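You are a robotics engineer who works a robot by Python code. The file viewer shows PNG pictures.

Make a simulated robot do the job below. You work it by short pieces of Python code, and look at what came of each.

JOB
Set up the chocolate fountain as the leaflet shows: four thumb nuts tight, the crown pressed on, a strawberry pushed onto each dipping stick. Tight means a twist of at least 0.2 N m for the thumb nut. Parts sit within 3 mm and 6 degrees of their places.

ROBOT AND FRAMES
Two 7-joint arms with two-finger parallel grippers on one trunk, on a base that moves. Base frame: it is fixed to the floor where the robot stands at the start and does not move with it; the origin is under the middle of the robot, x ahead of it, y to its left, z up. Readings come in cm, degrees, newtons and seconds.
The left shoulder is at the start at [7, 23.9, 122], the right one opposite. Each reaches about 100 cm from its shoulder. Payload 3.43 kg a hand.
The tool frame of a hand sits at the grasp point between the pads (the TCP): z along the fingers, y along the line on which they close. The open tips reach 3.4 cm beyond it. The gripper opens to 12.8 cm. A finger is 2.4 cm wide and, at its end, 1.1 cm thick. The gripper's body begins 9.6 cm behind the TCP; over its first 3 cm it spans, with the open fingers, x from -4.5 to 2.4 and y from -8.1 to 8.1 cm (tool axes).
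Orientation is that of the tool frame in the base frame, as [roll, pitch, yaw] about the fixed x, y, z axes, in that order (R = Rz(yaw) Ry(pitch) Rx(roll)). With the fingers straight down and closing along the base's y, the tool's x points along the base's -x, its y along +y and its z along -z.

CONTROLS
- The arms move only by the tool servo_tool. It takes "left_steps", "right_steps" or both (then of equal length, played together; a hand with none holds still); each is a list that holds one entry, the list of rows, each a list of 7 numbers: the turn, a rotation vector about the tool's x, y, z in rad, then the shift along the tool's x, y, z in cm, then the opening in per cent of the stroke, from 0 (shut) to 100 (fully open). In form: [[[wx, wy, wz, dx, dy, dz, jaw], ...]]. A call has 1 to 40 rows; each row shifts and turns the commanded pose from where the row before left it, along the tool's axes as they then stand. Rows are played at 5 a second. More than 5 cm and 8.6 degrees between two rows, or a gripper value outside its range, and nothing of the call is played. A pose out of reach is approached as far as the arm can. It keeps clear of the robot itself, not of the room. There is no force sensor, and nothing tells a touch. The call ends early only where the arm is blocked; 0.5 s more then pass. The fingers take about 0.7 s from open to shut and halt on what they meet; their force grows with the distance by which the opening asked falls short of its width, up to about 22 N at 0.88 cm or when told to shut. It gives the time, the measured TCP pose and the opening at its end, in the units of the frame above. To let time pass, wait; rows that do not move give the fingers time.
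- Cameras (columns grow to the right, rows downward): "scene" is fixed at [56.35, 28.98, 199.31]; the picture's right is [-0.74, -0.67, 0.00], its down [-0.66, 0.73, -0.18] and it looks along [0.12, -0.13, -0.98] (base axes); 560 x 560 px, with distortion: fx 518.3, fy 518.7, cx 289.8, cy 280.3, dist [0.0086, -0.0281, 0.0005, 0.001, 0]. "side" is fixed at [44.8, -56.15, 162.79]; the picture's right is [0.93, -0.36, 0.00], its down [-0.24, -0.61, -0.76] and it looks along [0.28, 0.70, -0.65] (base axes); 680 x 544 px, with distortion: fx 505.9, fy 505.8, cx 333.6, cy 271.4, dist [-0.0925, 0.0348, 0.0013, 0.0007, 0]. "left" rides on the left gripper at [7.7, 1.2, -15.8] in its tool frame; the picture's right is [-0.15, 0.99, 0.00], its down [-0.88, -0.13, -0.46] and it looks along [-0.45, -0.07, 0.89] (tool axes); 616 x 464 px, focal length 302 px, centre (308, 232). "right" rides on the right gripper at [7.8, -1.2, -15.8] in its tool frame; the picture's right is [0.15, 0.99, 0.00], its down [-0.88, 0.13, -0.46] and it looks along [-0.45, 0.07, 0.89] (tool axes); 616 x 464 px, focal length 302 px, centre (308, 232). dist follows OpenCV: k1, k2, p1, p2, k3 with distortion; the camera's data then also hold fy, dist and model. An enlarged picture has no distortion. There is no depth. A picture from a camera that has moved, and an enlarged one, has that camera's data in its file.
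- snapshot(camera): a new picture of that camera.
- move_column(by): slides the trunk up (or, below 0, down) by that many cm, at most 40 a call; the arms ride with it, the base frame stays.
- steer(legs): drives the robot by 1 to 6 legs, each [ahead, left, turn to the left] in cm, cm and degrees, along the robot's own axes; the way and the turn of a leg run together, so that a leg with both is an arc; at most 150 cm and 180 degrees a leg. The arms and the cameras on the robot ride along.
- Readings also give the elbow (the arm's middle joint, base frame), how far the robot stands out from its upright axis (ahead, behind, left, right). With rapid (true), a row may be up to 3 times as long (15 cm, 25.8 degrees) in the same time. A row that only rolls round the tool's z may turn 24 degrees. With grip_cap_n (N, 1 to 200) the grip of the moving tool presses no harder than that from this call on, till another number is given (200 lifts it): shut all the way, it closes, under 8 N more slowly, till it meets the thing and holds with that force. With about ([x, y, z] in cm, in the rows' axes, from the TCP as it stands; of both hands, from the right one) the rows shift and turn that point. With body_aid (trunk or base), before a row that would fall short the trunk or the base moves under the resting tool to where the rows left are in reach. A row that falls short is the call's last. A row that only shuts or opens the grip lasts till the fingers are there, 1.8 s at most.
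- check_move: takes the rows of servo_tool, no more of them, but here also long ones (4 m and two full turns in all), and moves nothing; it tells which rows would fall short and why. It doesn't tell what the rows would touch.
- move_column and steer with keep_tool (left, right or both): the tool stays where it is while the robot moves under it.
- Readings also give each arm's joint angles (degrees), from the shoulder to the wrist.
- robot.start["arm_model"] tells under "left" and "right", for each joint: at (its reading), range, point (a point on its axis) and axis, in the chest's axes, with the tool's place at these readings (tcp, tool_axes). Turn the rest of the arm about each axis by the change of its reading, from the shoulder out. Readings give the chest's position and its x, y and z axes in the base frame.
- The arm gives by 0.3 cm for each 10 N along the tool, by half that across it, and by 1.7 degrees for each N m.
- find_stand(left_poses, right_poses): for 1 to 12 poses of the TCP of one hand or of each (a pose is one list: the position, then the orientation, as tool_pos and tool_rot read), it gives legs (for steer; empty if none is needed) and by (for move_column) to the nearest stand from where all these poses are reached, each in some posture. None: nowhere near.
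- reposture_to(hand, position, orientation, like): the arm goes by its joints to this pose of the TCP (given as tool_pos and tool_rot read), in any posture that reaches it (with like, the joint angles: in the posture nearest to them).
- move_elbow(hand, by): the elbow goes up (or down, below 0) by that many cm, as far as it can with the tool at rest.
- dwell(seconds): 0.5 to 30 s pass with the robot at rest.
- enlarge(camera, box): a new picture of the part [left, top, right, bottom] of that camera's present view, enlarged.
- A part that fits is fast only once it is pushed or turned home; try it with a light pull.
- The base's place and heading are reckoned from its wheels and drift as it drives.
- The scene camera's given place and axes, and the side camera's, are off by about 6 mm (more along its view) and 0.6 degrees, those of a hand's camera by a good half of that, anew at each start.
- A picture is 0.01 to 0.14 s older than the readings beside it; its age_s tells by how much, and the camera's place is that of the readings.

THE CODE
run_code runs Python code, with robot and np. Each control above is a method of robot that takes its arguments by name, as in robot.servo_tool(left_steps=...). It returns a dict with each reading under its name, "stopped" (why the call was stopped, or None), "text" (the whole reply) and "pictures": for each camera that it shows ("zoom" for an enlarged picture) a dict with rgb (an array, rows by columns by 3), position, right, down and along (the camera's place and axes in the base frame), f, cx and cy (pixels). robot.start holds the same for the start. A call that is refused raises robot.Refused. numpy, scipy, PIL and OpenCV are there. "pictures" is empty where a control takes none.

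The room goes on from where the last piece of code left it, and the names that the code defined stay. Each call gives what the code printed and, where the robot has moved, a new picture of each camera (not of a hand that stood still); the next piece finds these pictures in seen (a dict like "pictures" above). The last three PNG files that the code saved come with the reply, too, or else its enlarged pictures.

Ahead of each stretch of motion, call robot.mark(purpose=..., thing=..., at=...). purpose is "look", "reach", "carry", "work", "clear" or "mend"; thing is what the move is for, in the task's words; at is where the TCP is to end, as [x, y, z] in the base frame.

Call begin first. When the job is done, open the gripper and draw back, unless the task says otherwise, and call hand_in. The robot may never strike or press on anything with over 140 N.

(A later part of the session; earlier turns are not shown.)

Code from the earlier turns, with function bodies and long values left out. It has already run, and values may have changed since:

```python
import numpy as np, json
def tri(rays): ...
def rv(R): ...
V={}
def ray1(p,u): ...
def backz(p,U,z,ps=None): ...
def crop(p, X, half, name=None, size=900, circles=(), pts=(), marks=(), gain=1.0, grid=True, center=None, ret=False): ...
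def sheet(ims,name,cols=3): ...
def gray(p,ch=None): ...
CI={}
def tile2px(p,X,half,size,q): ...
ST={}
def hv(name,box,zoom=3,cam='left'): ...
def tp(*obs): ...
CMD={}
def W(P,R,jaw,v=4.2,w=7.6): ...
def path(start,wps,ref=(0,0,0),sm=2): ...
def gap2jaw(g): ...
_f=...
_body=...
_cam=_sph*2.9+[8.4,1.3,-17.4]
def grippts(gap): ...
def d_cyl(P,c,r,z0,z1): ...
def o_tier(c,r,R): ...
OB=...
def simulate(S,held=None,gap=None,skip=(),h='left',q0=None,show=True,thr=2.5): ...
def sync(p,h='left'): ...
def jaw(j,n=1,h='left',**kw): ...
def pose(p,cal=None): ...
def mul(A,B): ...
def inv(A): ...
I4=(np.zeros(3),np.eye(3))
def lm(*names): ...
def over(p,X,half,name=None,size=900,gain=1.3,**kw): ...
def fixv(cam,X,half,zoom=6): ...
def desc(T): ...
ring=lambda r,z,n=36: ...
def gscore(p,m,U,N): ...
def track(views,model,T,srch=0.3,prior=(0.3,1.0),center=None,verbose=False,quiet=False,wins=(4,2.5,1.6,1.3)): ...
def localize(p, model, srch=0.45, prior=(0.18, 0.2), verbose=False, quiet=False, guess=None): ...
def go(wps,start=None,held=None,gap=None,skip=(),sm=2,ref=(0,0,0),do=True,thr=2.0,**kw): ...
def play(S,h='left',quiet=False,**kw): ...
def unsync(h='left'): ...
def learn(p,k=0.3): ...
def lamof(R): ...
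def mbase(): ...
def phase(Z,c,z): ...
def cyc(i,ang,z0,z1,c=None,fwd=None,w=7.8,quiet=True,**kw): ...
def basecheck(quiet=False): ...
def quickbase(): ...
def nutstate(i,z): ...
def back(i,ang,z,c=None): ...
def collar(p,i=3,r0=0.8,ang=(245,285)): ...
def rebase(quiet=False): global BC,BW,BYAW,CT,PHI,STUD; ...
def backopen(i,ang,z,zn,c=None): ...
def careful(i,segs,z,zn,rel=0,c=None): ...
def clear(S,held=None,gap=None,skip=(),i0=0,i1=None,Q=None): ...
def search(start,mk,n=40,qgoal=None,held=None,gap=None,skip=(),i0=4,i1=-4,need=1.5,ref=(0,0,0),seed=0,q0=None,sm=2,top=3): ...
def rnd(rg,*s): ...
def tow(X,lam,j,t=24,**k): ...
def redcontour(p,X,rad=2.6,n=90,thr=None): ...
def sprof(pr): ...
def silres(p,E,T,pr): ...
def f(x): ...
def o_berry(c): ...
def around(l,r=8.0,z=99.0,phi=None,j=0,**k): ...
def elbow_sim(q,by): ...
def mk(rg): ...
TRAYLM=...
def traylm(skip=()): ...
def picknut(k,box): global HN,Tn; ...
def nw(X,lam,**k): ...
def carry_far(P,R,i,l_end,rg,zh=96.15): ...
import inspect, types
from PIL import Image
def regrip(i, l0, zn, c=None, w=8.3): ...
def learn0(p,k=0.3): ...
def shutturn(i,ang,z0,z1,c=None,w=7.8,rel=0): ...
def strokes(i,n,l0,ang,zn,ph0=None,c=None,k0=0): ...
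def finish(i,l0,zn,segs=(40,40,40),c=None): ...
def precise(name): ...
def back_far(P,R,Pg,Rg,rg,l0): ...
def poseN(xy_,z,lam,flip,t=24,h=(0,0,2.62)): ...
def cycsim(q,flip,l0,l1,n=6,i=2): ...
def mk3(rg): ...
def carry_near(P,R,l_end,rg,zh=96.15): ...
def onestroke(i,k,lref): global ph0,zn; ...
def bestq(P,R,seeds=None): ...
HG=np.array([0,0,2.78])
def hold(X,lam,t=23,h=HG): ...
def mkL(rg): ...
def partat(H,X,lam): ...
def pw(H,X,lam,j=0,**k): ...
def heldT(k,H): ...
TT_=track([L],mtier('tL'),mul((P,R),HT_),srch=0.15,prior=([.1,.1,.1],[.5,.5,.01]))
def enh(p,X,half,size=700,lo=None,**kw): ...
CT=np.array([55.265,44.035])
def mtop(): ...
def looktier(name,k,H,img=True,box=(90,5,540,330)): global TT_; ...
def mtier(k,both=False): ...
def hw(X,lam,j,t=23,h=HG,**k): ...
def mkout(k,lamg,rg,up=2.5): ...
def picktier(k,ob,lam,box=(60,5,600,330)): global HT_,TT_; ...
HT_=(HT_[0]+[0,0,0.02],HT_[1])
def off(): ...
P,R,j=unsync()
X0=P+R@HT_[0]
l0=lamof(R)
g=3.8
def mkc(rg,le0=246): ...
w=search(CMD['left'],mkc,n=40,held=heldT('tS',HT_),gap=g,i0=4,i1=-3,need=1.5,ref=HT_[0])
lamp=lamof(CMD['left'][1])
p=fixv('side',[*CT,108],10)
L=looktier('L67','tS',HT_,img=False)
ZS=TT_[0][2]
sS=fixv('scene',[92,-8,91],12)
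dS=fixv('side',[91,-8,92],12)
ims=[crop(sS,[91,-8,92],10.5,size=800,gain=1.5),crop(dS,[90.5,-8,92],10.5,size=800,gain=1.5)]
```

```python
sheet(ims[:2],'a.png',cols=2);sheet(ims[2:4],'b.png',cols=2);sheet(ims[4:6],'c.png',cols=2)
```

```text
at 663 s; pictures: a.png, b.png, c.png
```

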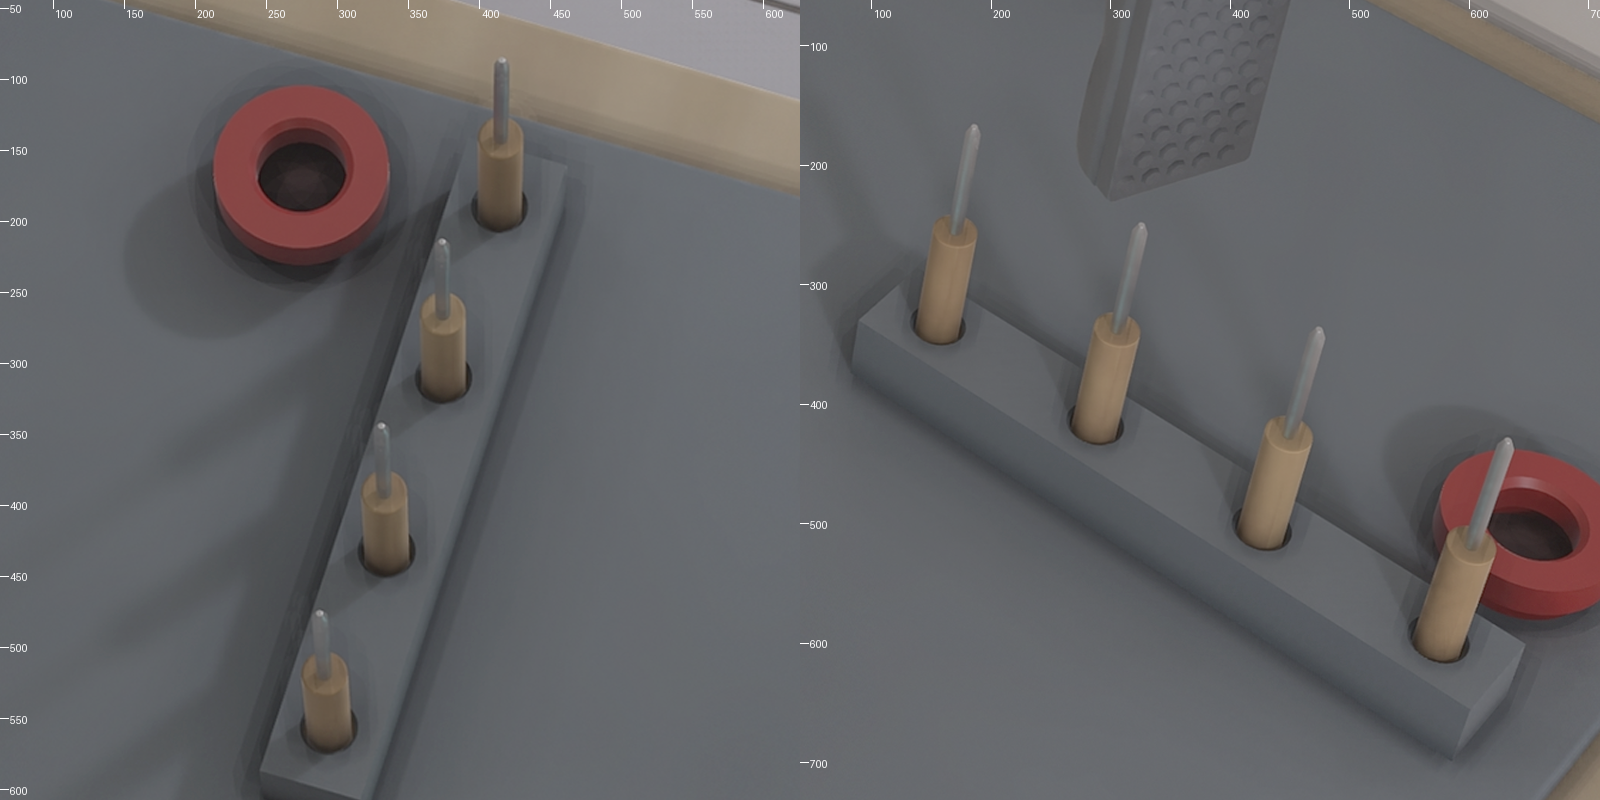

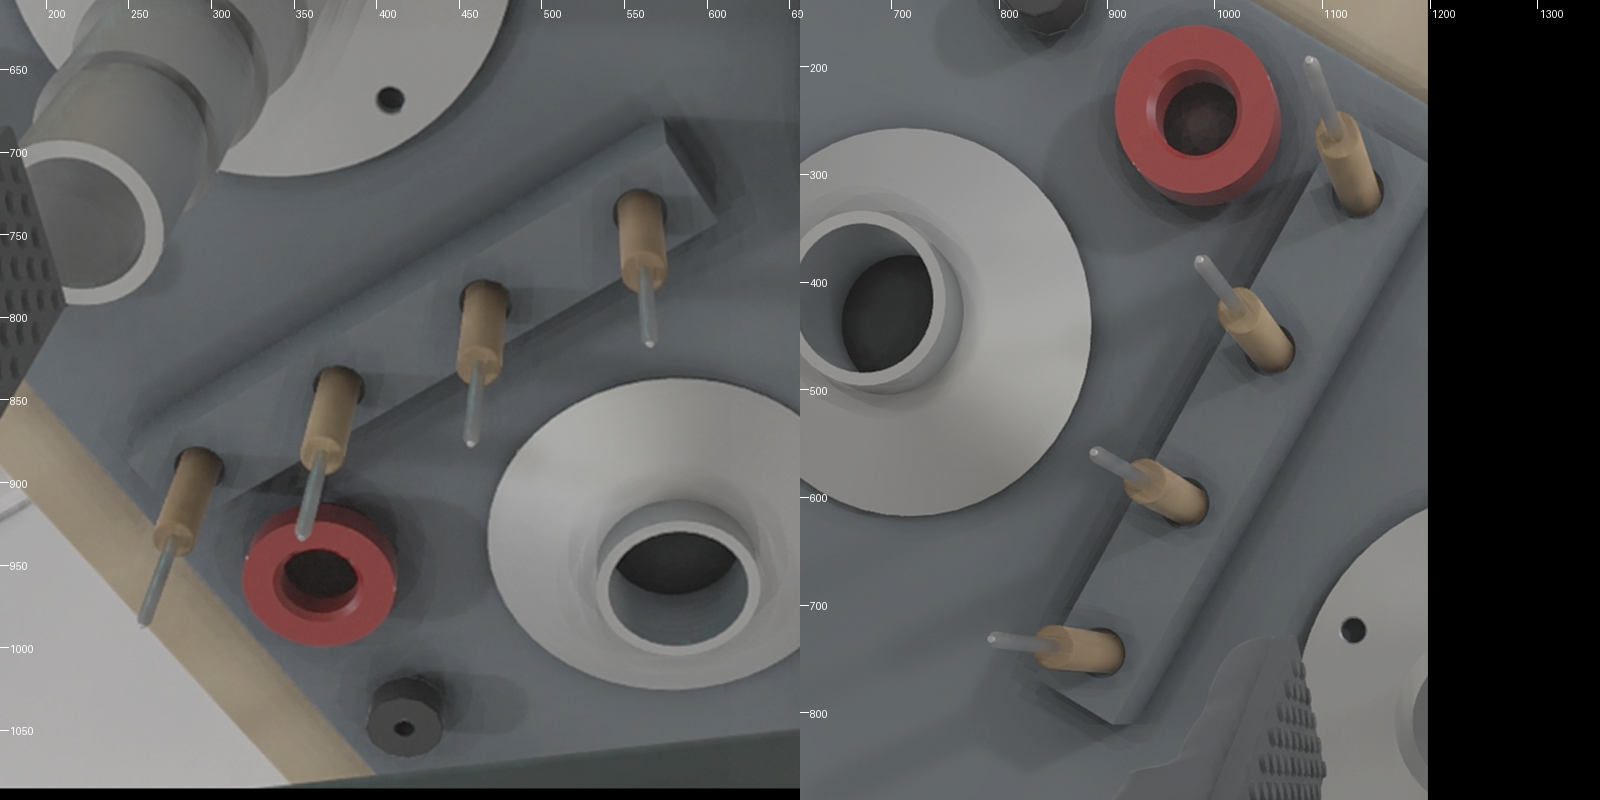

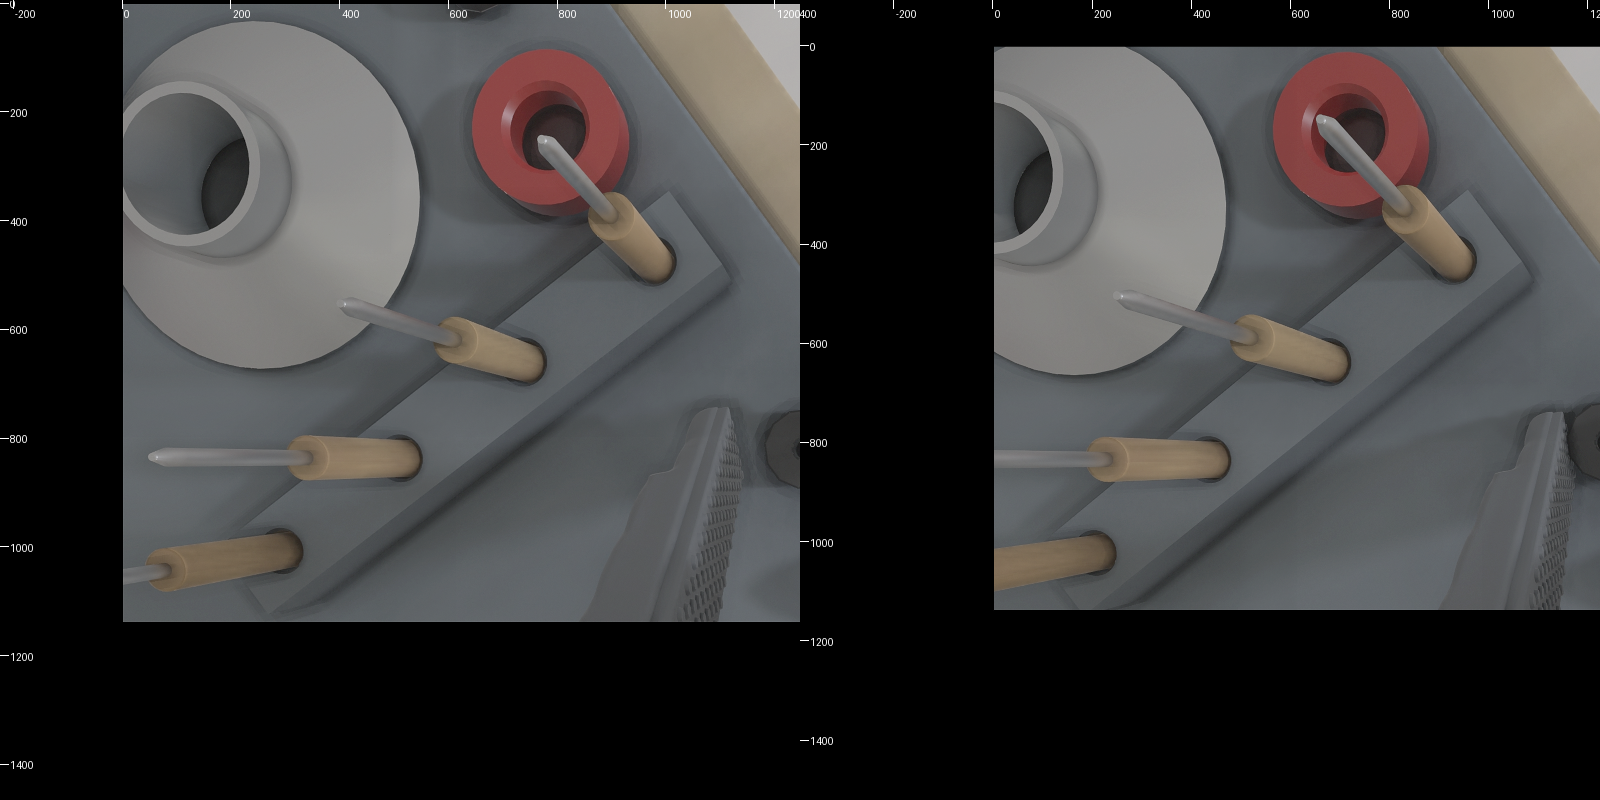

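```python
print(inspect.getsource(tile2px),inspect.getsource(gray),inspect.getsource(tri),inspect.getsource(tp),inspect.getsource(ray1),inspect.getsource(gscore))
PK={'sS':([91,-8,92],10.5,{4:[(502,59),(501,137),(499,207)],3:[(442,241),(443,313),(443,378)],2:[(381,425),(384,492),(386,551)],1:[(320,612),(324,672),(329,727)]}),
    'dS':([90.5,-8,92],10.5,{1:[(175,125),(155,232),(138,327)],2:[(342,223),(317,329),(297,425)],3:[(520,327),(490,434),(462,531)],4:[(709,438),(672,544),(640,640)]}),
    'L16':([90.5,-8,92],11,{4:[(540,137),(611,216),(652,260)],3:[(339,303),(458,340),(523,362)],2:[(149,457),(309,458),(400,458)],1:[None,(167,570),(280,551)]})}
SK={}
for k in (1,2,3,4):
    pts=[]
    for j in range(3):
        rs=[ray1(V[v],tile2px(V[v],X,h,800,d[k][j])) for v,(X,h,d) in PK.items() if d[k][j] is not None]
        pts.append(tri(rs))
    print(k,pts);SK[k]=pts
Image.new('RGB',(8,8)).save('a.png')
```

```text
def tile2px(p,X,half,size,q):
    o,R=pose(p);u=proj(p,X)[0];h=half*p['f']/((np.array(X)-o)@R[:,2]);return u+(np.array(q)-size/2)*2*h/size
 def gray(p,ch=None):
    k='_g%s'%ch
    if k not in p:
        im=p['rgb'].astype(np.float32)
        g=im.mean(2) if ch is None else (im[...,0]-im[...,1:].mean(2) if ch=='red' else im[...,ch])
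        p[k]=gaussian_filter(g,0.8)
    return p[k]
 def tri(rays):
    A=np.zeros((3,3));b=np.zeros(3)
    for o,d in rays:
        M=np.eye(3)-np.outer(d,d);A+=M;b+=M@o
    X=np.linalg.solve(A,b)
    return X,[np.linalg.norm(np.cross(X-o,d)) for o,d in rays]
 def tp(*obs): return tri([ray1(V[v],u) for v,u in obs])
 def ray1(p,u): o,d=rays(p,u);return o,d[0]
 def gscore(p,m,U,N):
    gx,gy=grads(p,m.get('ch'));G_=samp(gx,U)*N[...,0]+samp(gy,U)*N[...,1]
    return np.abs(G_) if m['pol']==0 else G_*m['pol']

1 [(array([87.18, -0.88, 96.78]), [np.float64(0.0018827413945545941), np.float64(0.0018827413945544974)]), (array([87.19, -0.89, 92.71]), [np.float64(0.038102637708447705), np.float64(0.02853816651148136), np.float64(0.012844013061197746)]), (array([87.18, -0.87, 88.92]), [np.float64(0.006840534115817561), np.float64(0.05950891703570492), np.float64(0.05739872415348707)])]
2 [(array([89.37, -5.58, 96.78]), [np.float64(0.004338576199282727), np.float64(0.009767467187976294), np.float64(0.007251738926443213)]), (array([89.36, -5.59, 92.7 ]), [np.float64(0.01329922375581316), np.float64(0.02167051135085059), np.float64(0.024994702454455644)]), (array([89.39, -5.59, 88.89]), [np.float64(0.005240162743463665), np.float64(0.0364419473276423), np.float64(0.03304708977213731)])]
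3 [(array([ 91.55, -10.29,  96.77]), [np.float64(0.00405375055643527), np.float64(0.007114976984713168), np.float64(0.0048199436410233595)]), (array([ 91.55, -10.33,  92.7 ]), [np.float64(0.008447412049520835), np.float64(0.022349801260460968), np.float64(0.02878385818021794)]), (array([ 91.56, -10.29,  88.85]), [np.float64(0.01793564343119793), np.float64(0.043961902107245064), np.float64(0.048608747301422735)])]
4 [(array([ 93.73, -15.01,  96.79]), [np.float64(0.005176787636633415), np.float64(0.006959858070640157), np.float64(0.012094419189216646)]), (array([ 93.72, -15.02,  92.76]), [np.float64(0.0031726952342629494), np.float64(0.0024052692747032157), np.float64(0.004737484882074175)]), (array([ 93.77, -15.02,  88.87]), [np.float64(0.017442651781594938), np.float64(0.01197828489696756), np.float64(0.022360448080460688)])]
at 663 s; pictures: a.png
```

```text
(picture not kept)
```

```python
SKX={k:np.mean([SK[k][j][0][:2] for j in (0,1)],0) for k in SK};ZR=88.88;ZH=92.72;ZP=96.78
rc=backz(dS,np.array([tile2px(dS,[90.5,-8,92],10.5,800,q) for q in [(59,320),(99,286),(725,645),(670,708)]]),ZR);print(rc)
RC=np.mean(list(SKX.values()),0);RU=(SKX[4]-SKX[1]);RU/=np.linalg.norm(RU);RN=np.array([-RU[1],RU[0]]);print(RC,np.degrees(np.arctan2(RU[1],RU[0])),(rc[:,:2]-RC)@RU,(rc[:,:2]-RC)@RN)
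def o_stick(c,zb): return lambda P:np.minimum(d_cyl(P,c,0.6,zb,zb+6.0),d_cyl(P,c,0.2,zb,zb+10.05))
def o_rack(P):
    q=np.abs(np.c_[(P[:,:2]-RC)@RU,(P[:,:2]-RC)@RN,P[:,2]-87.8])-[9.6,1.4,1.08];return np.linalg.norm(np.maximum(q,0),axis=1)+np.minimum(q.max(1),0)
for k in SKX: OB['stick%d'%k]=o_stick(SKX[k],86.73)
OB['rack']=o_rack
pg=backz(V['Lp2'],np.array([[0,0]]),88.7)
HC=np.array([0,0,2.62])
for lam in range(150,250,10):
    for t in (23,18):
        Pg,Rg=hold(CI['cr_O'],lam,t,HC);X=np.vstack([v@Rg.T+Pg for v in grippts(5.6).values()])
        print(lam,t,[(k,round(float(OB[k](X).min()),2)) for k in ('stick3','stick4','stick2','rack','wall')])
print(_f.min(0),_f.max(0),_body.min(0),_body.max(0),_cam.min(0),_cam.max(0),len(_f),len(_body))
for z in (3.4,2.6,1,0,-2,-5,-9): s=_f[np.abs(_f[:,2]-z)<0.45];print(z,s.min(0),s.max(0))
Image.new('RGB',(8,8)).save('a.png')
```

```text
[[ 85.24   0.13  88.88]
 [ 86.92   0.85  88.88]
 [ 95.69 -15.96  88.88]
 [ 93.2  -17.08  88.88]]
[90.46 -7.95] -65.18121696381544 [-9.52 -9.48  9.47  9.44] [-1.35  0.48  1.39 -1.34]
150 23 [('stick3', 1.31), ('stick4', -0.43), ('stick2', 2.71), ('rack', -0.01), ('wall', 16.1)]
150 18 [('stick3', 2.09), ('stick4', -0.14), ('stick2', 3.92), ('rack', -0.0), ('wall', 15.49)]
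160 23 [('stick3', 1.99), ('stick4', -0.06), ('stick2', 2.46), ('rack', 0.24), ('wall', 16.73)]
160 18 [('stick3', 2.77), ('stick4', -0.05), ('stick2', 3.65), ('rack', 0.29), ('wall', 16.44)]
170 23 [('stick3', 1.98), ('stick4', -0.13), ('stick2', 2.58), ('rack', 0.75), ('wall', 17.09)]
170 18 [('stick3', 2.71), ('stick4', 0.29), ('stick2', 3.57), ('rack', 0.85), ('wall', 16.91)]
180 23 [('stick3', 1.02), ('stick4', 0.17), ('stick2', 2.78), ('rack', 1.37), ('wall', 17.55)]
180 18 [('stick3', 1.87), ('stick4', 0.83), ('stick2', 3.85), ('rack', 1.49), ('wall', 16.52)]
190 23 [('stick3', 0.58), ('stick4', 1.04), ('stick2', 2.41), ('rack', 1.91), ('wall', 18.03)]
190 18 [('stick3', 1.42), ('stick4', 1.44), ('stick2', 3.25), ('rack', 2.06), ('wall', 16.21)]
200 23 [('stick3', 0.61), ('stick4', 1.98), ('stick2', 3.2), ('rack', 2.39), ('wall', 17.81)]
200 18 [('stick3', 1.12), ('stick4', 2.16), ('stick2', 3.52), ('rack', 2.53), ('wall', 15.93)]
210 23 [('stick3', 0.71), ('stick4', 2.41), ('stick2', 4.41), ('rack', 2.19), ('wall', 17.59)]
210 18 [('stick3', 1.22), ('stick4', 2.6), ('stick2', 4.48), ('rack', 2.33), ('wall', 15.7)]
220 23 [('stick3', 1.28), ('stick4', 1.51), ('stick2', 5.36), ('rack', 1.57), ('wall', 17.36)]
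220 18 [('stick3', 1.42), ('stick4', 1.77), ('stick2', 5.36), ('rack', 1.69), ('wall', 15.54)]
230 23 [('stick3', 1.63), ('stick4', 0.61), ('stick2', 6.12), ('rack', 1.03), ('wall', 17.13)]
230 18 [('stick3', 1.67), ('stick4', 1.19), ('stick2', 5.99), ('rack', 1.11), ('wall', 15.42)]
240 23 [('stick3', 2.05), ('stick4', 0.02), ('stick2', 6.44), ('rack', 0.55), ('wall', 16.95)]
240 18 [('stick3', 2.05), ('stick4', 0.6), ('stick2', 6.39), ('rack', 0.65), ('wall', 15.41)]
[-2.4  0.  -9.6] [2.4 1.8 3.4] [ -6.    -7.   -29.51] [ 6.   7.  -9.6] [  5.5   -1.6  -20.26] [ 11.3    4.2  -14.54] 436 602
3.4 [-1.2   0.    3.05] [1.2 1.1 3.4]
2.6 [-1.2   0.    2.35] [1.2  1.1  3.05]
1 [-1.2  0.   1. ] [1.2 1.4 1. ]
0 [-1.2  0.   0. ] [1.2 1.4 0. ]
-2 [-1.2  0.  -2. ] [ 1.2  1.8 -2. ]
-5 [-1.2  0.  -5. ] [ 1.2  1.8 -5. ]
-9 [-2.4  0.  -8.8] [ 2.4  1.8 -8.8]
at 663 s; pictures: a.png
```

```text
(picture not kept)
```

```python
P,R,j=unsync();X0=P+R@HG;l0=lamof(R);lamc=217;Pg,Rg=hold(CI['cr_O'],lamc,22,HC);GC=gap2jaw(5.8)
def mkcr(rg):
    a=rnd(rg,3,2,1,10,4,4,3,10)
    return [hw(X0+[0,0,1.5],l0,j,v=1.0),hw(X0+[0.5,0,4.0],l0,j,v=2),hw(np.array([66,40,115.5])+a[:3],240+a[3],j),hw(np.array([85,20,108])+a[4:7],225+a[7],GC),W(Pg+[0.5,4,12.5],Rg,GC),W(Pg+[0,0,9],Rg,GC,v=3),W(Pg+[0,0,4.5],Rg,GC,v=2.5),W(Pg+[0,0,2.0],Rg,GC,v=1.5)]
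w=search(CMD['left'],mkcr,n=25,qgoal=[(2,-100,0.1)],i0=3,i1=-1,need=0.9)
robot.mark(purpose='reach',thing='crown',at=[float(v) for v in Pg])
S,q=go(w,thr=2.5)
def mcrown(): return [dict(n='O',c=np.r_[0,0,0,2.4],pol=-1,ch='red',thr=0.6)]
L=hv('Lp',(30,5,600,330),3.5);P,R=localize(L,traylm(),guess=CMD['left'][0],prior=(0.2,0.15));print(P-CMD['left'][0],np.degrees(rv(R@CMD['left'][1].T)))
over(L,CI['cr_O'][:3],7,'a.png',size=800,gain=1.4,circles=[np.r_[SKX[4],ZH,0.6],np.r_[SKX[4],ZR,0.78],np.r_[SKX[3],ZR,0.78]])
```

```text
cost 14.6 rows 27 [  78   15 -106   78   60  -76  -70] [64 29 41 11 94 17 70] [2 6 2 6 2 2 3] (np.float64(0.8993833133371271), 'tower', 3)
cost 14.7 rows 27 [  78   15 -107   78   60  -75  -69] [64 29 40 11 95 16 70] [2 6 2 6 2 3 6] (np.float64(0.893371173016834), 'tower', 3)
cost 14.7 rows 27 [  78   15 -107   78   60  -75  -69] [64 29 40 11 96 17 70] [2 6 2 6 2 2 6] (np.float64(0.8873099691605426), 'tower', 3)
cost 15.1 rows 28 [  78   15 -106   78   60  -76  -70] [64 29 41 11 94 17 70] [2 6 2 5 2 2 3] (np.float64(0.9541252722963022), 'tower', 3)
rows 28 ikerr 0.01 margins [64 29 41 11 94 17 71] qend [  78   15 -106   78   60  -76  -70] elbow [ 75.   9. 127.] 
  near: [('fing', 'tierS', 0.58, 0), ('fing', 'tower', 0.95, 3), ('fing', 'crown', 1.01, 28), ('fing', 'stick3', 1.22, 28), ('fing', 'stick4', 2.35, 28)]
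every row is in reach
t 669.1 cmd [ 97.91 -13.02  92.94] read-cmd [0.34 0.09 0.2 ] [-0.07 -0.06  0.06] cam-cmd [0.55 0.13 0.38] [-0.01 -0.19 -0.07] gap 5.81 
  q [78.1, 15.3, -106.4, 79.3, 59.4, -75.4, -69.0] elbow [75.47, 9.26, 128.0] chest [28.18, -23.13, 137.42]
track d [-0.22 -0.09 -0.07] [-0.01  0.01  0.  ] sd [0.01 0.01 0.03 0.15 0.15 0.15] le:cr_O 60/0.10
[0.35 0.09 0.2 ] [-0.04 -0.13 -0.  ]
at 669 s; pictures: scene, left, side, a.png
```

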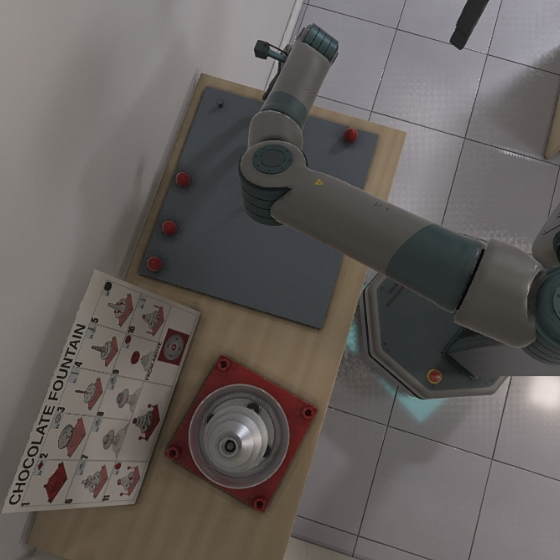

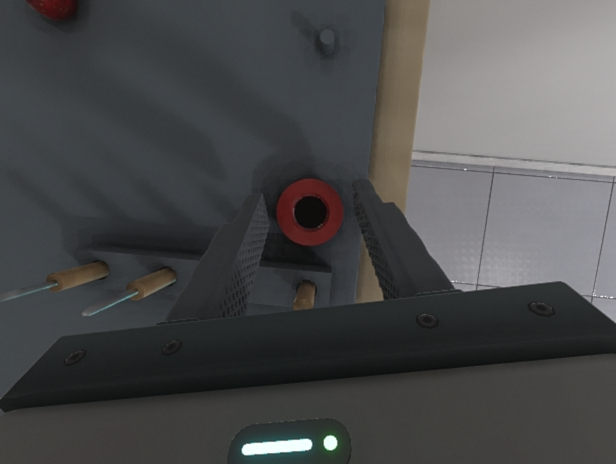

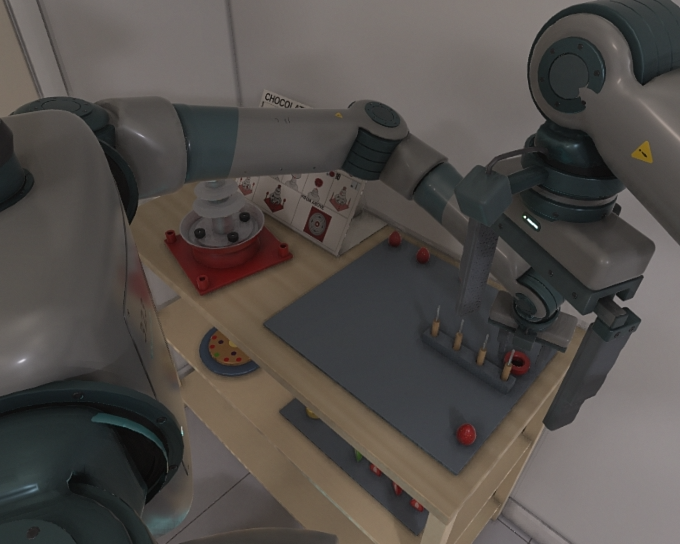

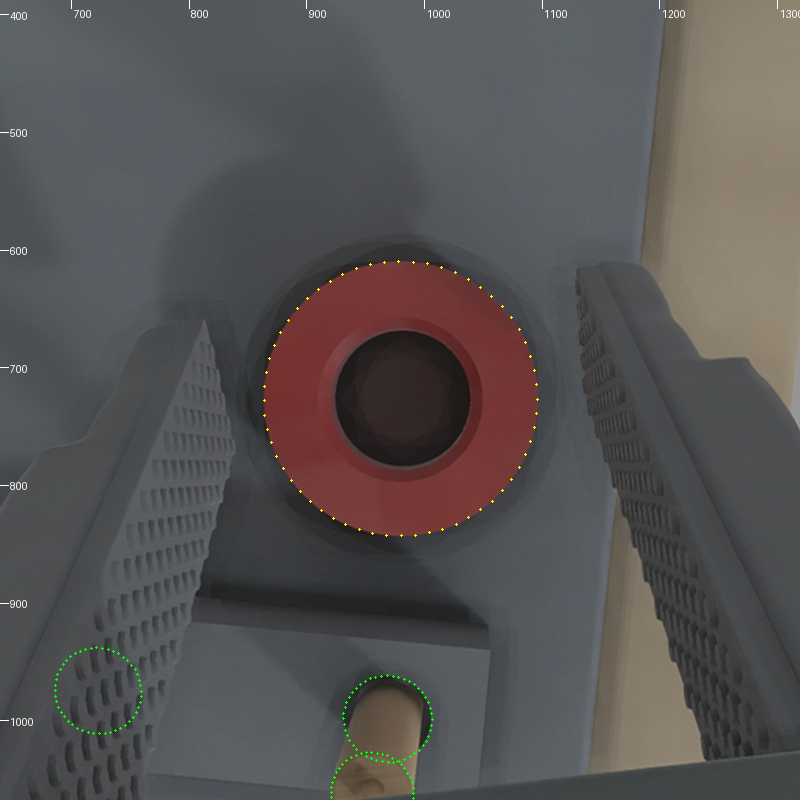

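```python
learn(L,0.6);sync(L)
S=path(CMD['left'],[W(Pg,Rg,gap2jaw(5.5),v=0.7)]);simulate(S,thr=1.5);play(S,quiet=True);jaw(0,2)
L=hv('Lp2',(30,5,600,330),3.5);P,R=localize(L,traylm(),guess=CMD['left'][0],prior=(0.12,0.12));learn(L,0.4)
TRAYLM.pop('cr');OB.pop('crown')
TC=(CI['cr_O'][:3].copy(),np.eye(3));HCR=mul(inv((P,R)),TC);print('crown top in tool',HCR[0])
c=CI['cr_O']
p=dict(V['L16']);p.pop('_E',None);T=track([p],lm('cr_O'),I4,srch=0.3,prior=([.3,.3,.01],[.01,.01,.01]),center=c[:3]);cc=(T[0]+T[1]@c[:3]);print(cc)
cs=[np.r_[cc[:2],cc[2]-0.2,1.24],np.r_[cc[:2],cc[2]-1.0,1.24],np.r_[cc[:2],cc[2]-1.78,1.6],np.r_[cc[:2],cc[2]-1.0,2.4],np.r_[cc[:2],cc[2]-1.78,2.0]]
a=crop(p,cc-[0,0,.6],3.2,size=700,gain=1.9,circles=cs);cs=[np.r_[c[:2],x[2:]] for x in cs]
b=crop(dS,c[:3]-[0,0,.6],3.2,size=700,gain=1.9,circles=cs)
sheet([a,b],'a.png')
```

```text
actual-raw [0.35 0.09 0.2 ] [-0.04 -0.13 -0.  ]
sync [0.35 0.09 0.2 ] [-0.04 -0.13 -0.  ]
rows 6 ikerr 0.00 margins [ 92  37  40  66 104  40 102] qend [  76   14 -107   77   58  -74  -69] elbow [ 75.   9. 126.] 
  near: [('fing', 'crown', 0.27, 6), ('fing', 'tray', 0.58, 6), ('fing', 'stick3', 1.24, 5)]
gap 4.63 None
track d [-0.03 -0.02  0.18] [0. 0. 0.] sd [0.01 0.01 0.02 0.12 0.12 0.12] le:cr_O 44/0.11
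actual-raw [ 0.07 -0.04 -0.14] [0.09 0.11 0.06]
crown top in tool [ 0.18 -0.01  2.46]
track d [0. 0. 0.] [-0.  0.  0.] sd [0.01 0.01 0.01 0.01 0.01 0.01] le:cr_O 56/0.09
[ 98.69 -12.43  88.52]
at 672 s; pictures: scene, left, side, a.png
```

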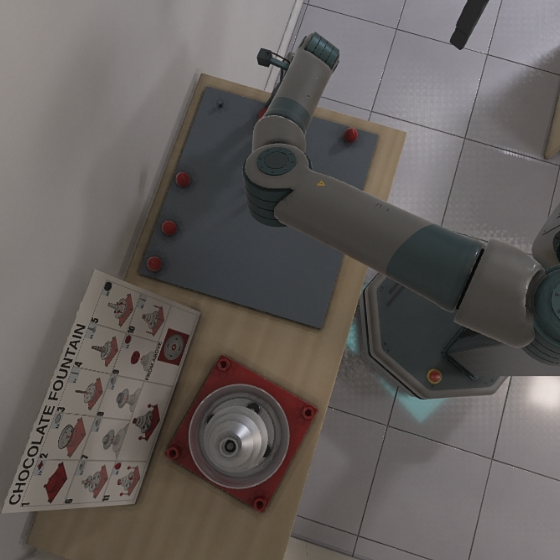

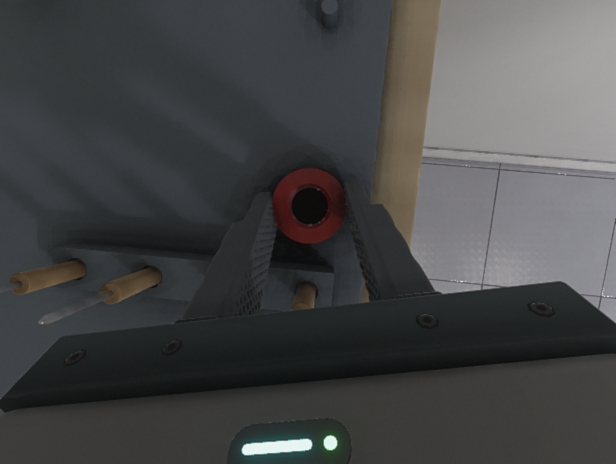

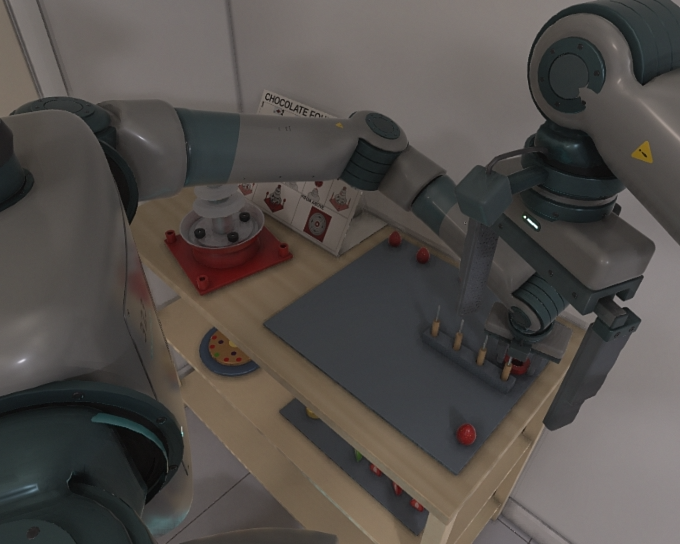

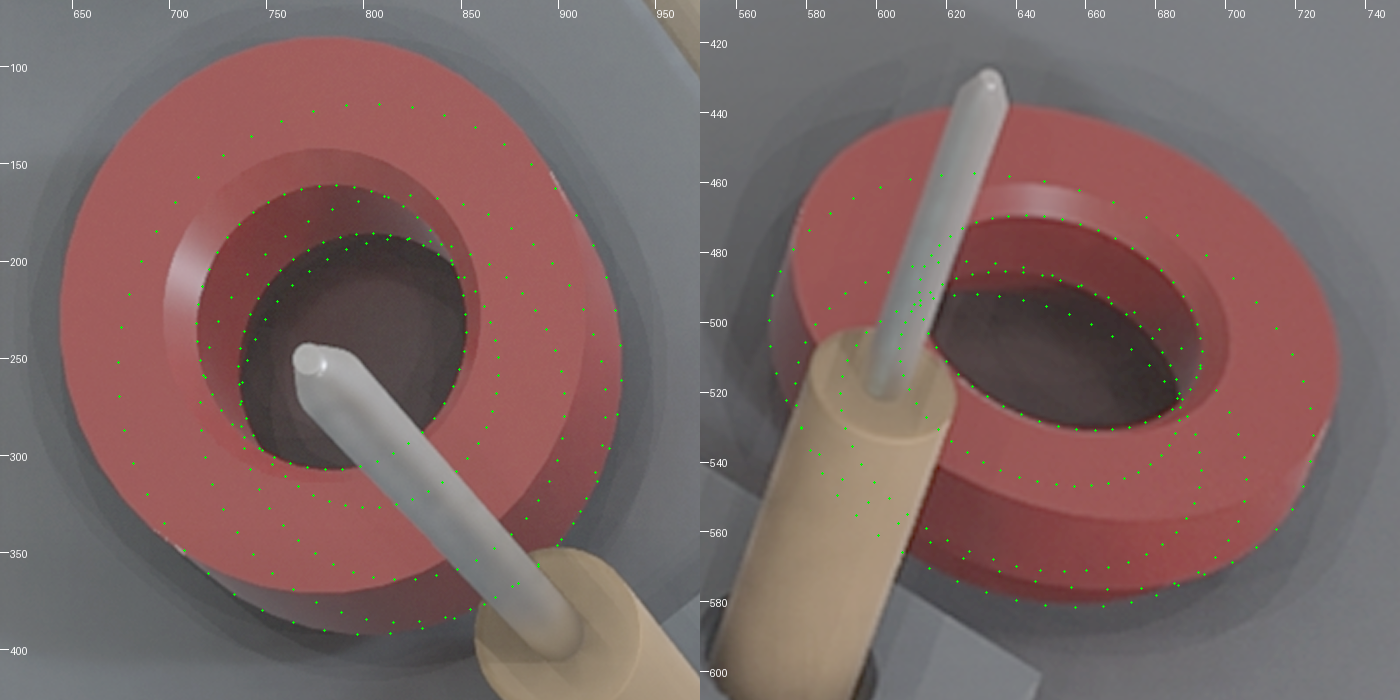

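```python
P,R,j=unsync();X0=P+R@HCR[0];l0=lamof(R);g=4.63
hC=np.vstack([ring(2.4,0,16),ring(2.4,-1,16),ring(2.0,-1.8,16)])@HCR[1].T+HCR[0]
def mkc(rg):
    a=rnd(rg,4,4,3,12,3,3,12,10);le=232+a[7]
    return [pw(HCR,X0+[0,0,3],l0,v=2),pw(HCR,X0+[0.3,0.3,8],l0,v=3),pw(HCR,X0+[0,4,12.5],l0),pw(HCR,np.array([85,21,109])+a[:3],220+a[3]),pw(HCR,np.array([67,39,116])+np.r_[a[4:6],0],228+a[6]),pw(HCR,[*(CT+[2.5,-0.8]),116.5],le,v=3.5),pw(HCR,[*CT,115.6],le,v=2),pw(HCR,[*CT,114.25],le,v=0.9)]
w=search(CMD['left'],mkc,n=30,held=hC,gap=g,i0=4,i1=-3,need=1.3,ref=HCR[0])
robot.mark(purpose='carry',thing='crown',at=[float(v) for v in partat(HCR,[*CT,112.85],232)[0]])
S,q=go(w,held=hC,gap=g,ref=HCR[0],thr=2.5)
def mcrown(): return [dict(n='O',c=np.r_[0,0,0,2.4],pol=-1,ch='red',thr=0.6,sg=0.3)]
def lookcrown(name,img=True,top=False,c0=None):
    global TC
    L=hv(name,(90,5,540,330),4);P,R=localize(L,mbase()+(mtop() if top else []),guess=CMD['left'][0],srch=0.3,prior=(0.18,0.15));print('tool-cmd',P-CMD['left'][0],np.degrees(rv(R@CMD['left'][1].T)),'gap',ST['left_finger_gap'])
    Z=hv(name+'z',[258,155,362,258],6);Z['_ps']=L['_ps']
    TC=track([Z],mcrown(),mul((P,R),HCR) if c0 is None else (np.array(c0),np.eye(3)),srch=0.15,prior=([.1,.1,.2],[.1,.1,.01]))
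    print(desc(TC),'off',TC[0][:2]-CT,'in tool',R.T@(TC[0]-P))
    if img: sheet([over(L,TC[0],10,size=700,gain=1.4),over(Z,TC[0],3,size=700,gain=1.6,circles=[np.r_[CT,111.84,1.245]])],'a.png')
    return L
L=lookcrown('L68')
```

```text
cost 14.0 rows 27 [ 107  121  -97  131   70  -91 -120] [63 26 40 13 93 21 52] [2 6 2 5 2 2 5] (np.float64(2.2174952556165266), 'tower', 24)
rows 27 ikerr 0.02 margins [63 26 40 13 93 21 52] qend [ 107  121  -97  131   70  -91 -120] elbow [ 16.  39. 132.] 
  near: [('held', 'tray', 0.04, 0), ('fing', 'tray', 0.44, 0), ('held', 'tower', 0.76, 27), ('fing', 'stick4', 1.37, 0), ('fing', 'tower', 1.39, 27), ('fing', 'stick3', 1.61, 0), ('fing', 'rack', 1.7, 0), ('held', 'rack', 1.82, 0), ('held', 'tierS', 1.86, 27), ('fing', 'tierS', 2.31, 27), ('body', 'stick4', 2.4, 0)]
every row is in reach
t 678.6 cmd [ 54.6   43.17 116.46] read-cmd [-0.07  0.13 -0.03] [ 0.02 -0.24  0.04] cam-cmd [0.1  0.23 0.03] [ 0.02 -0.35  0.06] gap 4.63 
  q [107.3, 121.1, -95.5, 132.0, 70.0, -92.1, -119.9] elbow [15.81, 39.33, 131.08] chest [27.8, -22.71, 137.01]
track d [0.13 0.07 0.03] [ 0.01 -0.07 -0.13] sd [0.03 0.03 0.01 0.06 0.06 0.02] le:rim 88/0.18 le:rimI 87/0.13 le:FL 37/0.12 le:FLi 40/0.18 le:NR 14/0.26 le:NRi 9/0.15 le:FR 36/0.12 le:FRi 40/0.13 le:NL 36/0.20 le:NLi 32/0.13
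tool-cmd [-0.21 -0.04 -0.05] [ 0.01 -0.22  0.17] gap 4.63
track d [ 0.    0.   -0.09] [-0.  0. -0.] sd [0.   0.   0.01 0.1  0.1  0.01] le:O 44/0.20
[ 55.06  44.   114.11] tilt [-0.22 -0.01] yaw 14.67 off [-0.21 -0.03] in tool [ 0.15 -0.01  2.54]
at 679 s; pictures: scene, left, side, a.png
```

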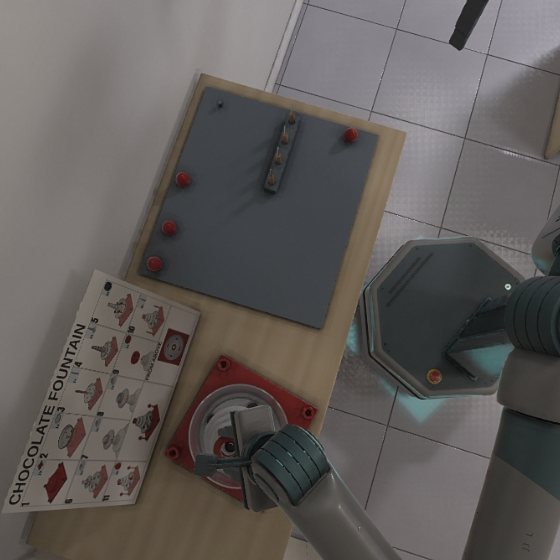

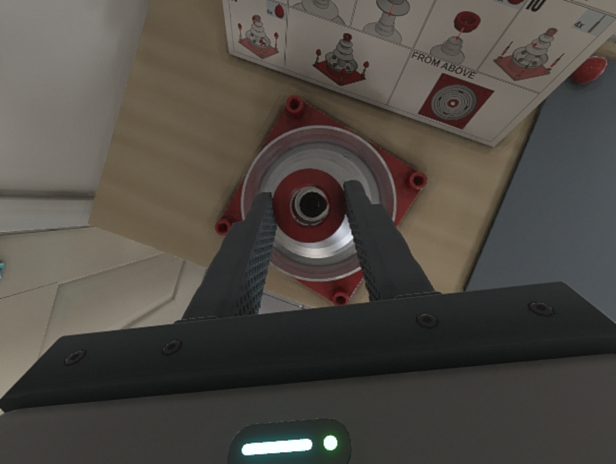

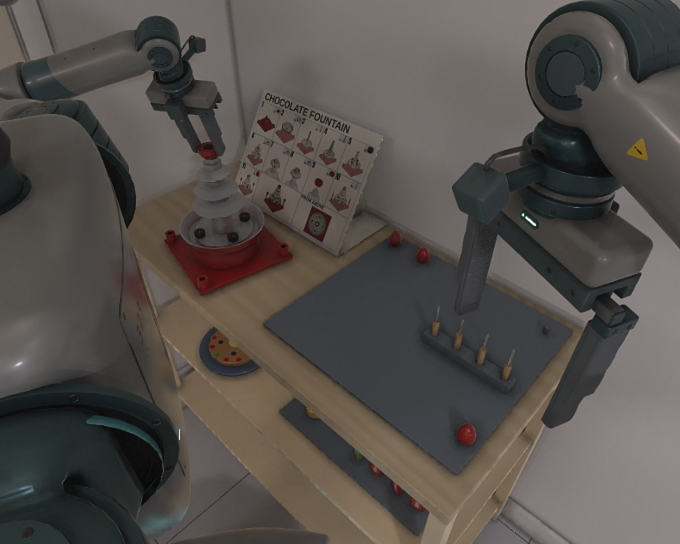

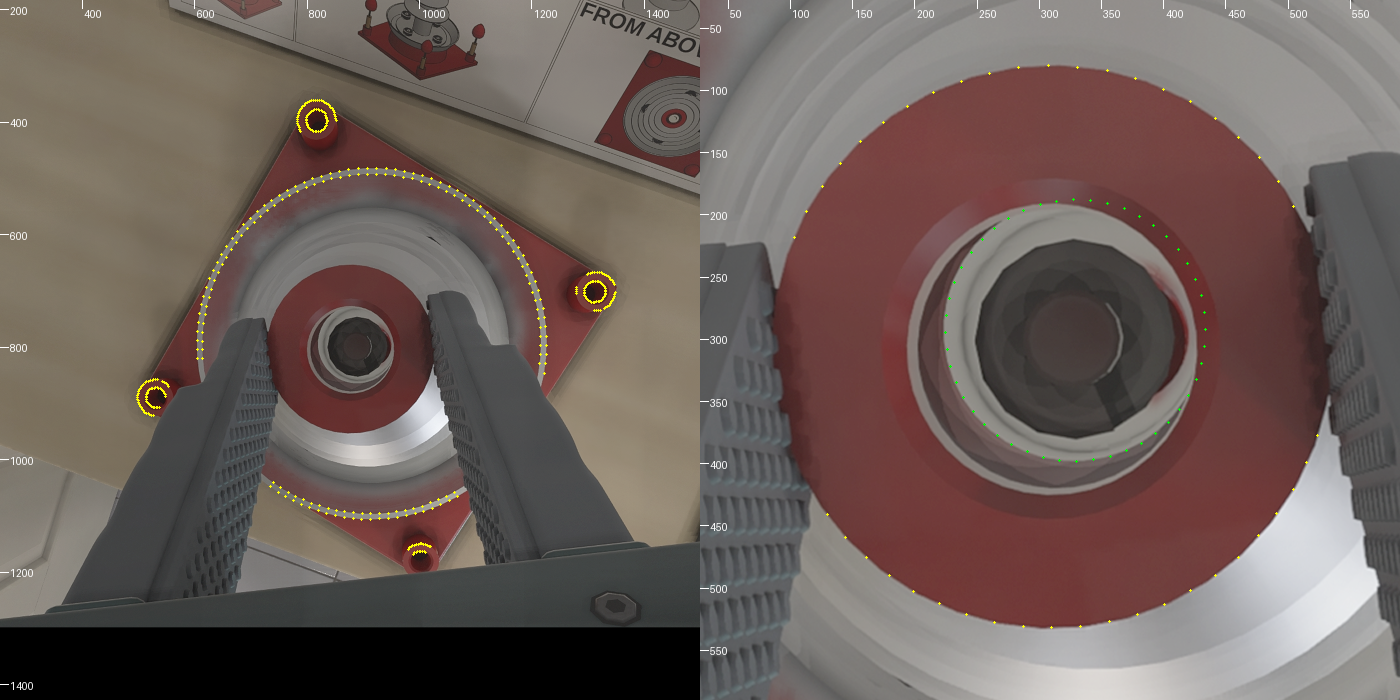

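```python
learn(L);sync(L);lamp=lamof(CMD['left'][1]);HCR=(np.array([0.16,-0.01,2.51]),HCR[1])
S,q=go([pw(HCR,[*CT,113.83],lamp,v=0.15)],ref=HCR[0],gap=g,thr=0.1,sm=1,quiet=True);L=lookcrown('L69',img=False)
o=TC[0][:2]-CT
if np.linalg.norm(o)<0.075:
    c=CT-0.6*o
    robot.mark(purpose='work',thing='crown',at=[float(v) for v in partat(HCR,[*CT,112.85],lamp)[0]])
    S,q=go([pw(HCR,[*c,113.2],lamp,v=0.2)],ref=HCR[0],gap=g,thr=0.1,sm=1,quiet=True);L=lookcrown('L70',img=False)
p=fixv('side',[*CT,112],6);crop(p,[*CT,112],5,'a.png',size=700,gain=1.5,circles=[np.r_[CT,112.84,2.4],np.r_[CT,111.04,2.0]])
```

```text
actual-raw [-0.21 -0.04 -0.05] [ 0.01 -0.22  0.17]
sync [-0.21 -0.04 -0.05] [ 0.01 -0.22  0.17]
rows 4 ikerr 0.00 margins [63 26 50 12 94 23 53] qend [ 107  120  -97  132   70  -92 -119] elbow [ 16.  40. 131.] 
  near: []
every row is in reach
track d [0.04 0.12 0.02] [-0.06 -0.02 -0.07] sd [0.03 0.03 0.01 0.06 0.06 0.02] le:rim 88/0.20 le:rimI 88/0.10 le:FL 36/0.09 le:FLi 40/0.17 le:NR 13/0.23 le:FR 38/0.29 le:FRi 40/0.20 le:NL 35/0.22 le:NLi 30/0.19
tool-cmd [-0.03 -0.13 -0.03] [ 0.3   0.2  -0.09] gap 4.63
track d [ 0.    0.01 -0.03] [-0.  0.  0.] sd [0.   0.   0.01 0.1  0.1  0.01] le:O 44/0.17
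[ 55.23  43.92 113.77] tilt [ 0.2 -0.3] yaw 14.16 off [-0.04 -0.11] in tool [ 0.15 -0.01  2.54]
at 680 s; pictures: scene, left, side, a.png
```

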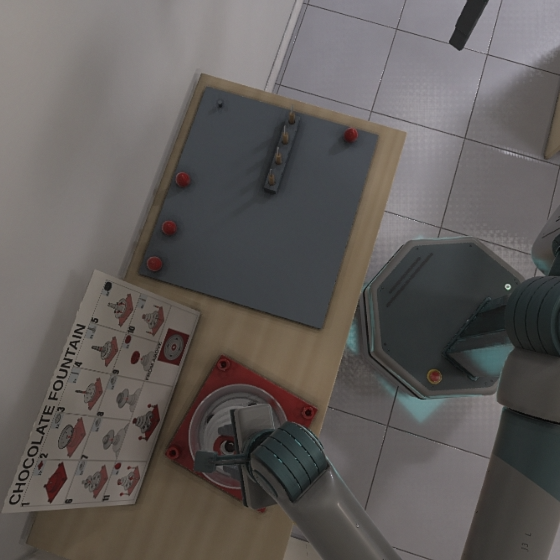

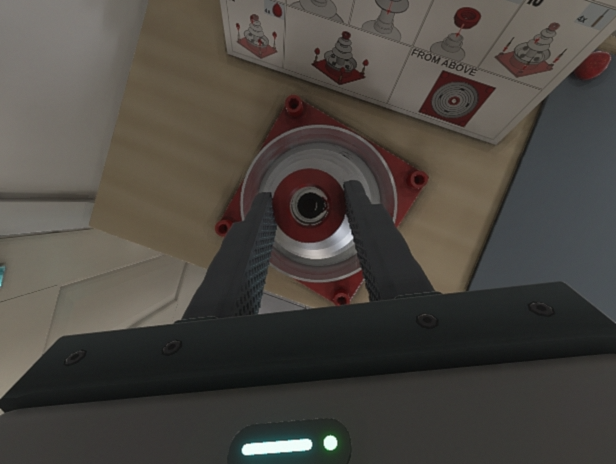

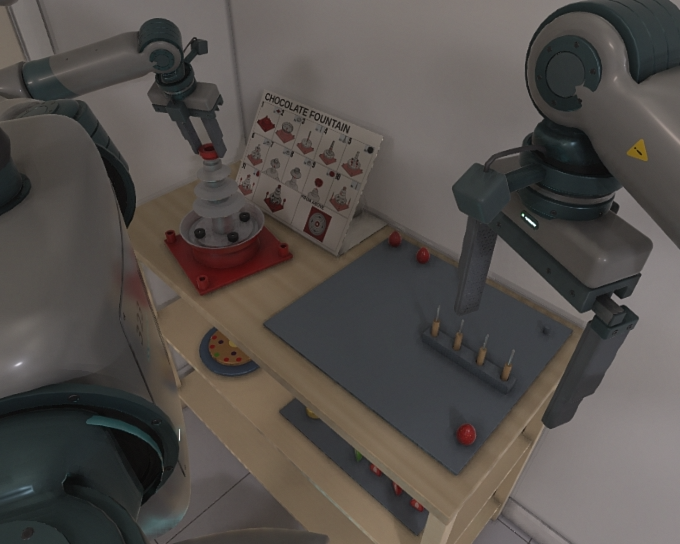

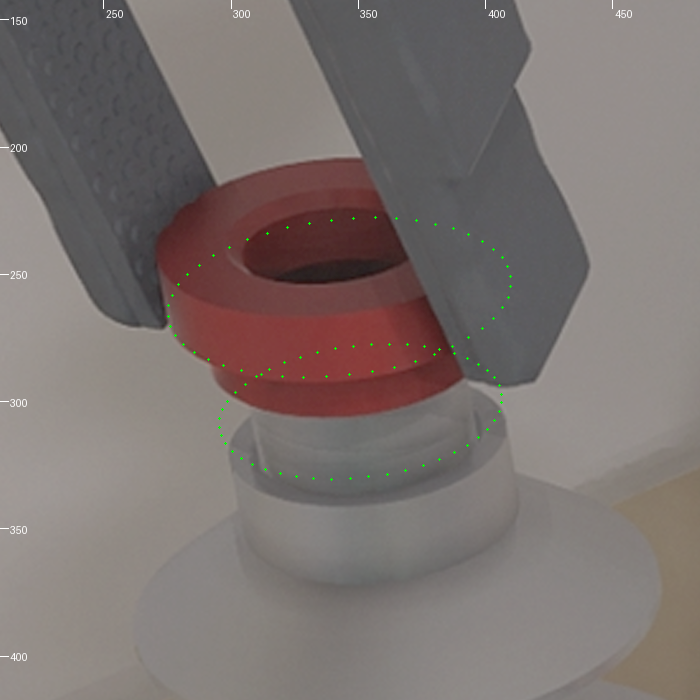

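```python
c=CT-0.9*o
robot.mark(purpose='work',thing='crown',at=[float(v) for v in partat(HCR,[*CT,112.85],lamp)[0]])
S,q=go([pw(HCR,[*c,113.78],lamp,v=0.12),pw(HCR,[*c,113.25],lamp,v=0.2)],ref=HCR[0],gap=g,thr=0.1,sm=1,quiet=True);L=lookcrown('L70',img=False)
p=fixv('side',[*CT,112],6);crop(p,[*CT,112],5,'a.png',size=700,gain=1.5,circles=[np.r_[CT,112.84,2.4],np.r_[CT,111.04,2.0]])
```

```text
rows 5 ikerr 0.00 margins [63 27 49 12 94 23 53] qend [ 107  120  -98  132   69  -91 -119] elbow [ 16.  40. 131.] 
  near: []
every row is in reach
track d [-0.02  0.14 -0.12] [ 0.03 -0.04 -0.07] sd [0.03 0.03 0.01 0.06 0.06 0.02] le:rim 87/0.15 le:rimI 87/0.12 le:FL 36/0.13 le:FLi 40/0.14 le:NR 12/0.15 le:FR 37/0.24 le:FRi 38/0.24 le:NL 36/0.19 le:NLi 28/0.22
tool-cmd [ 0.12 -0.1   0.21] [ 0.35  0.29 -0.05] gap 4.63
track d [ 0.    0.01 -0.03] [-0.  0.  0.] sd [0.   0.   0.01 0.1  0.1  0.01] le:O 44/0.21
[ 55.41  44.05 113.43] tilt [ 0.29 -0.35] yaw 14.20 off [0.15 0.02] in tool [ 0.15 -0.01  2.54]
at 681 s; pictures: scene, left, side, a.png
```

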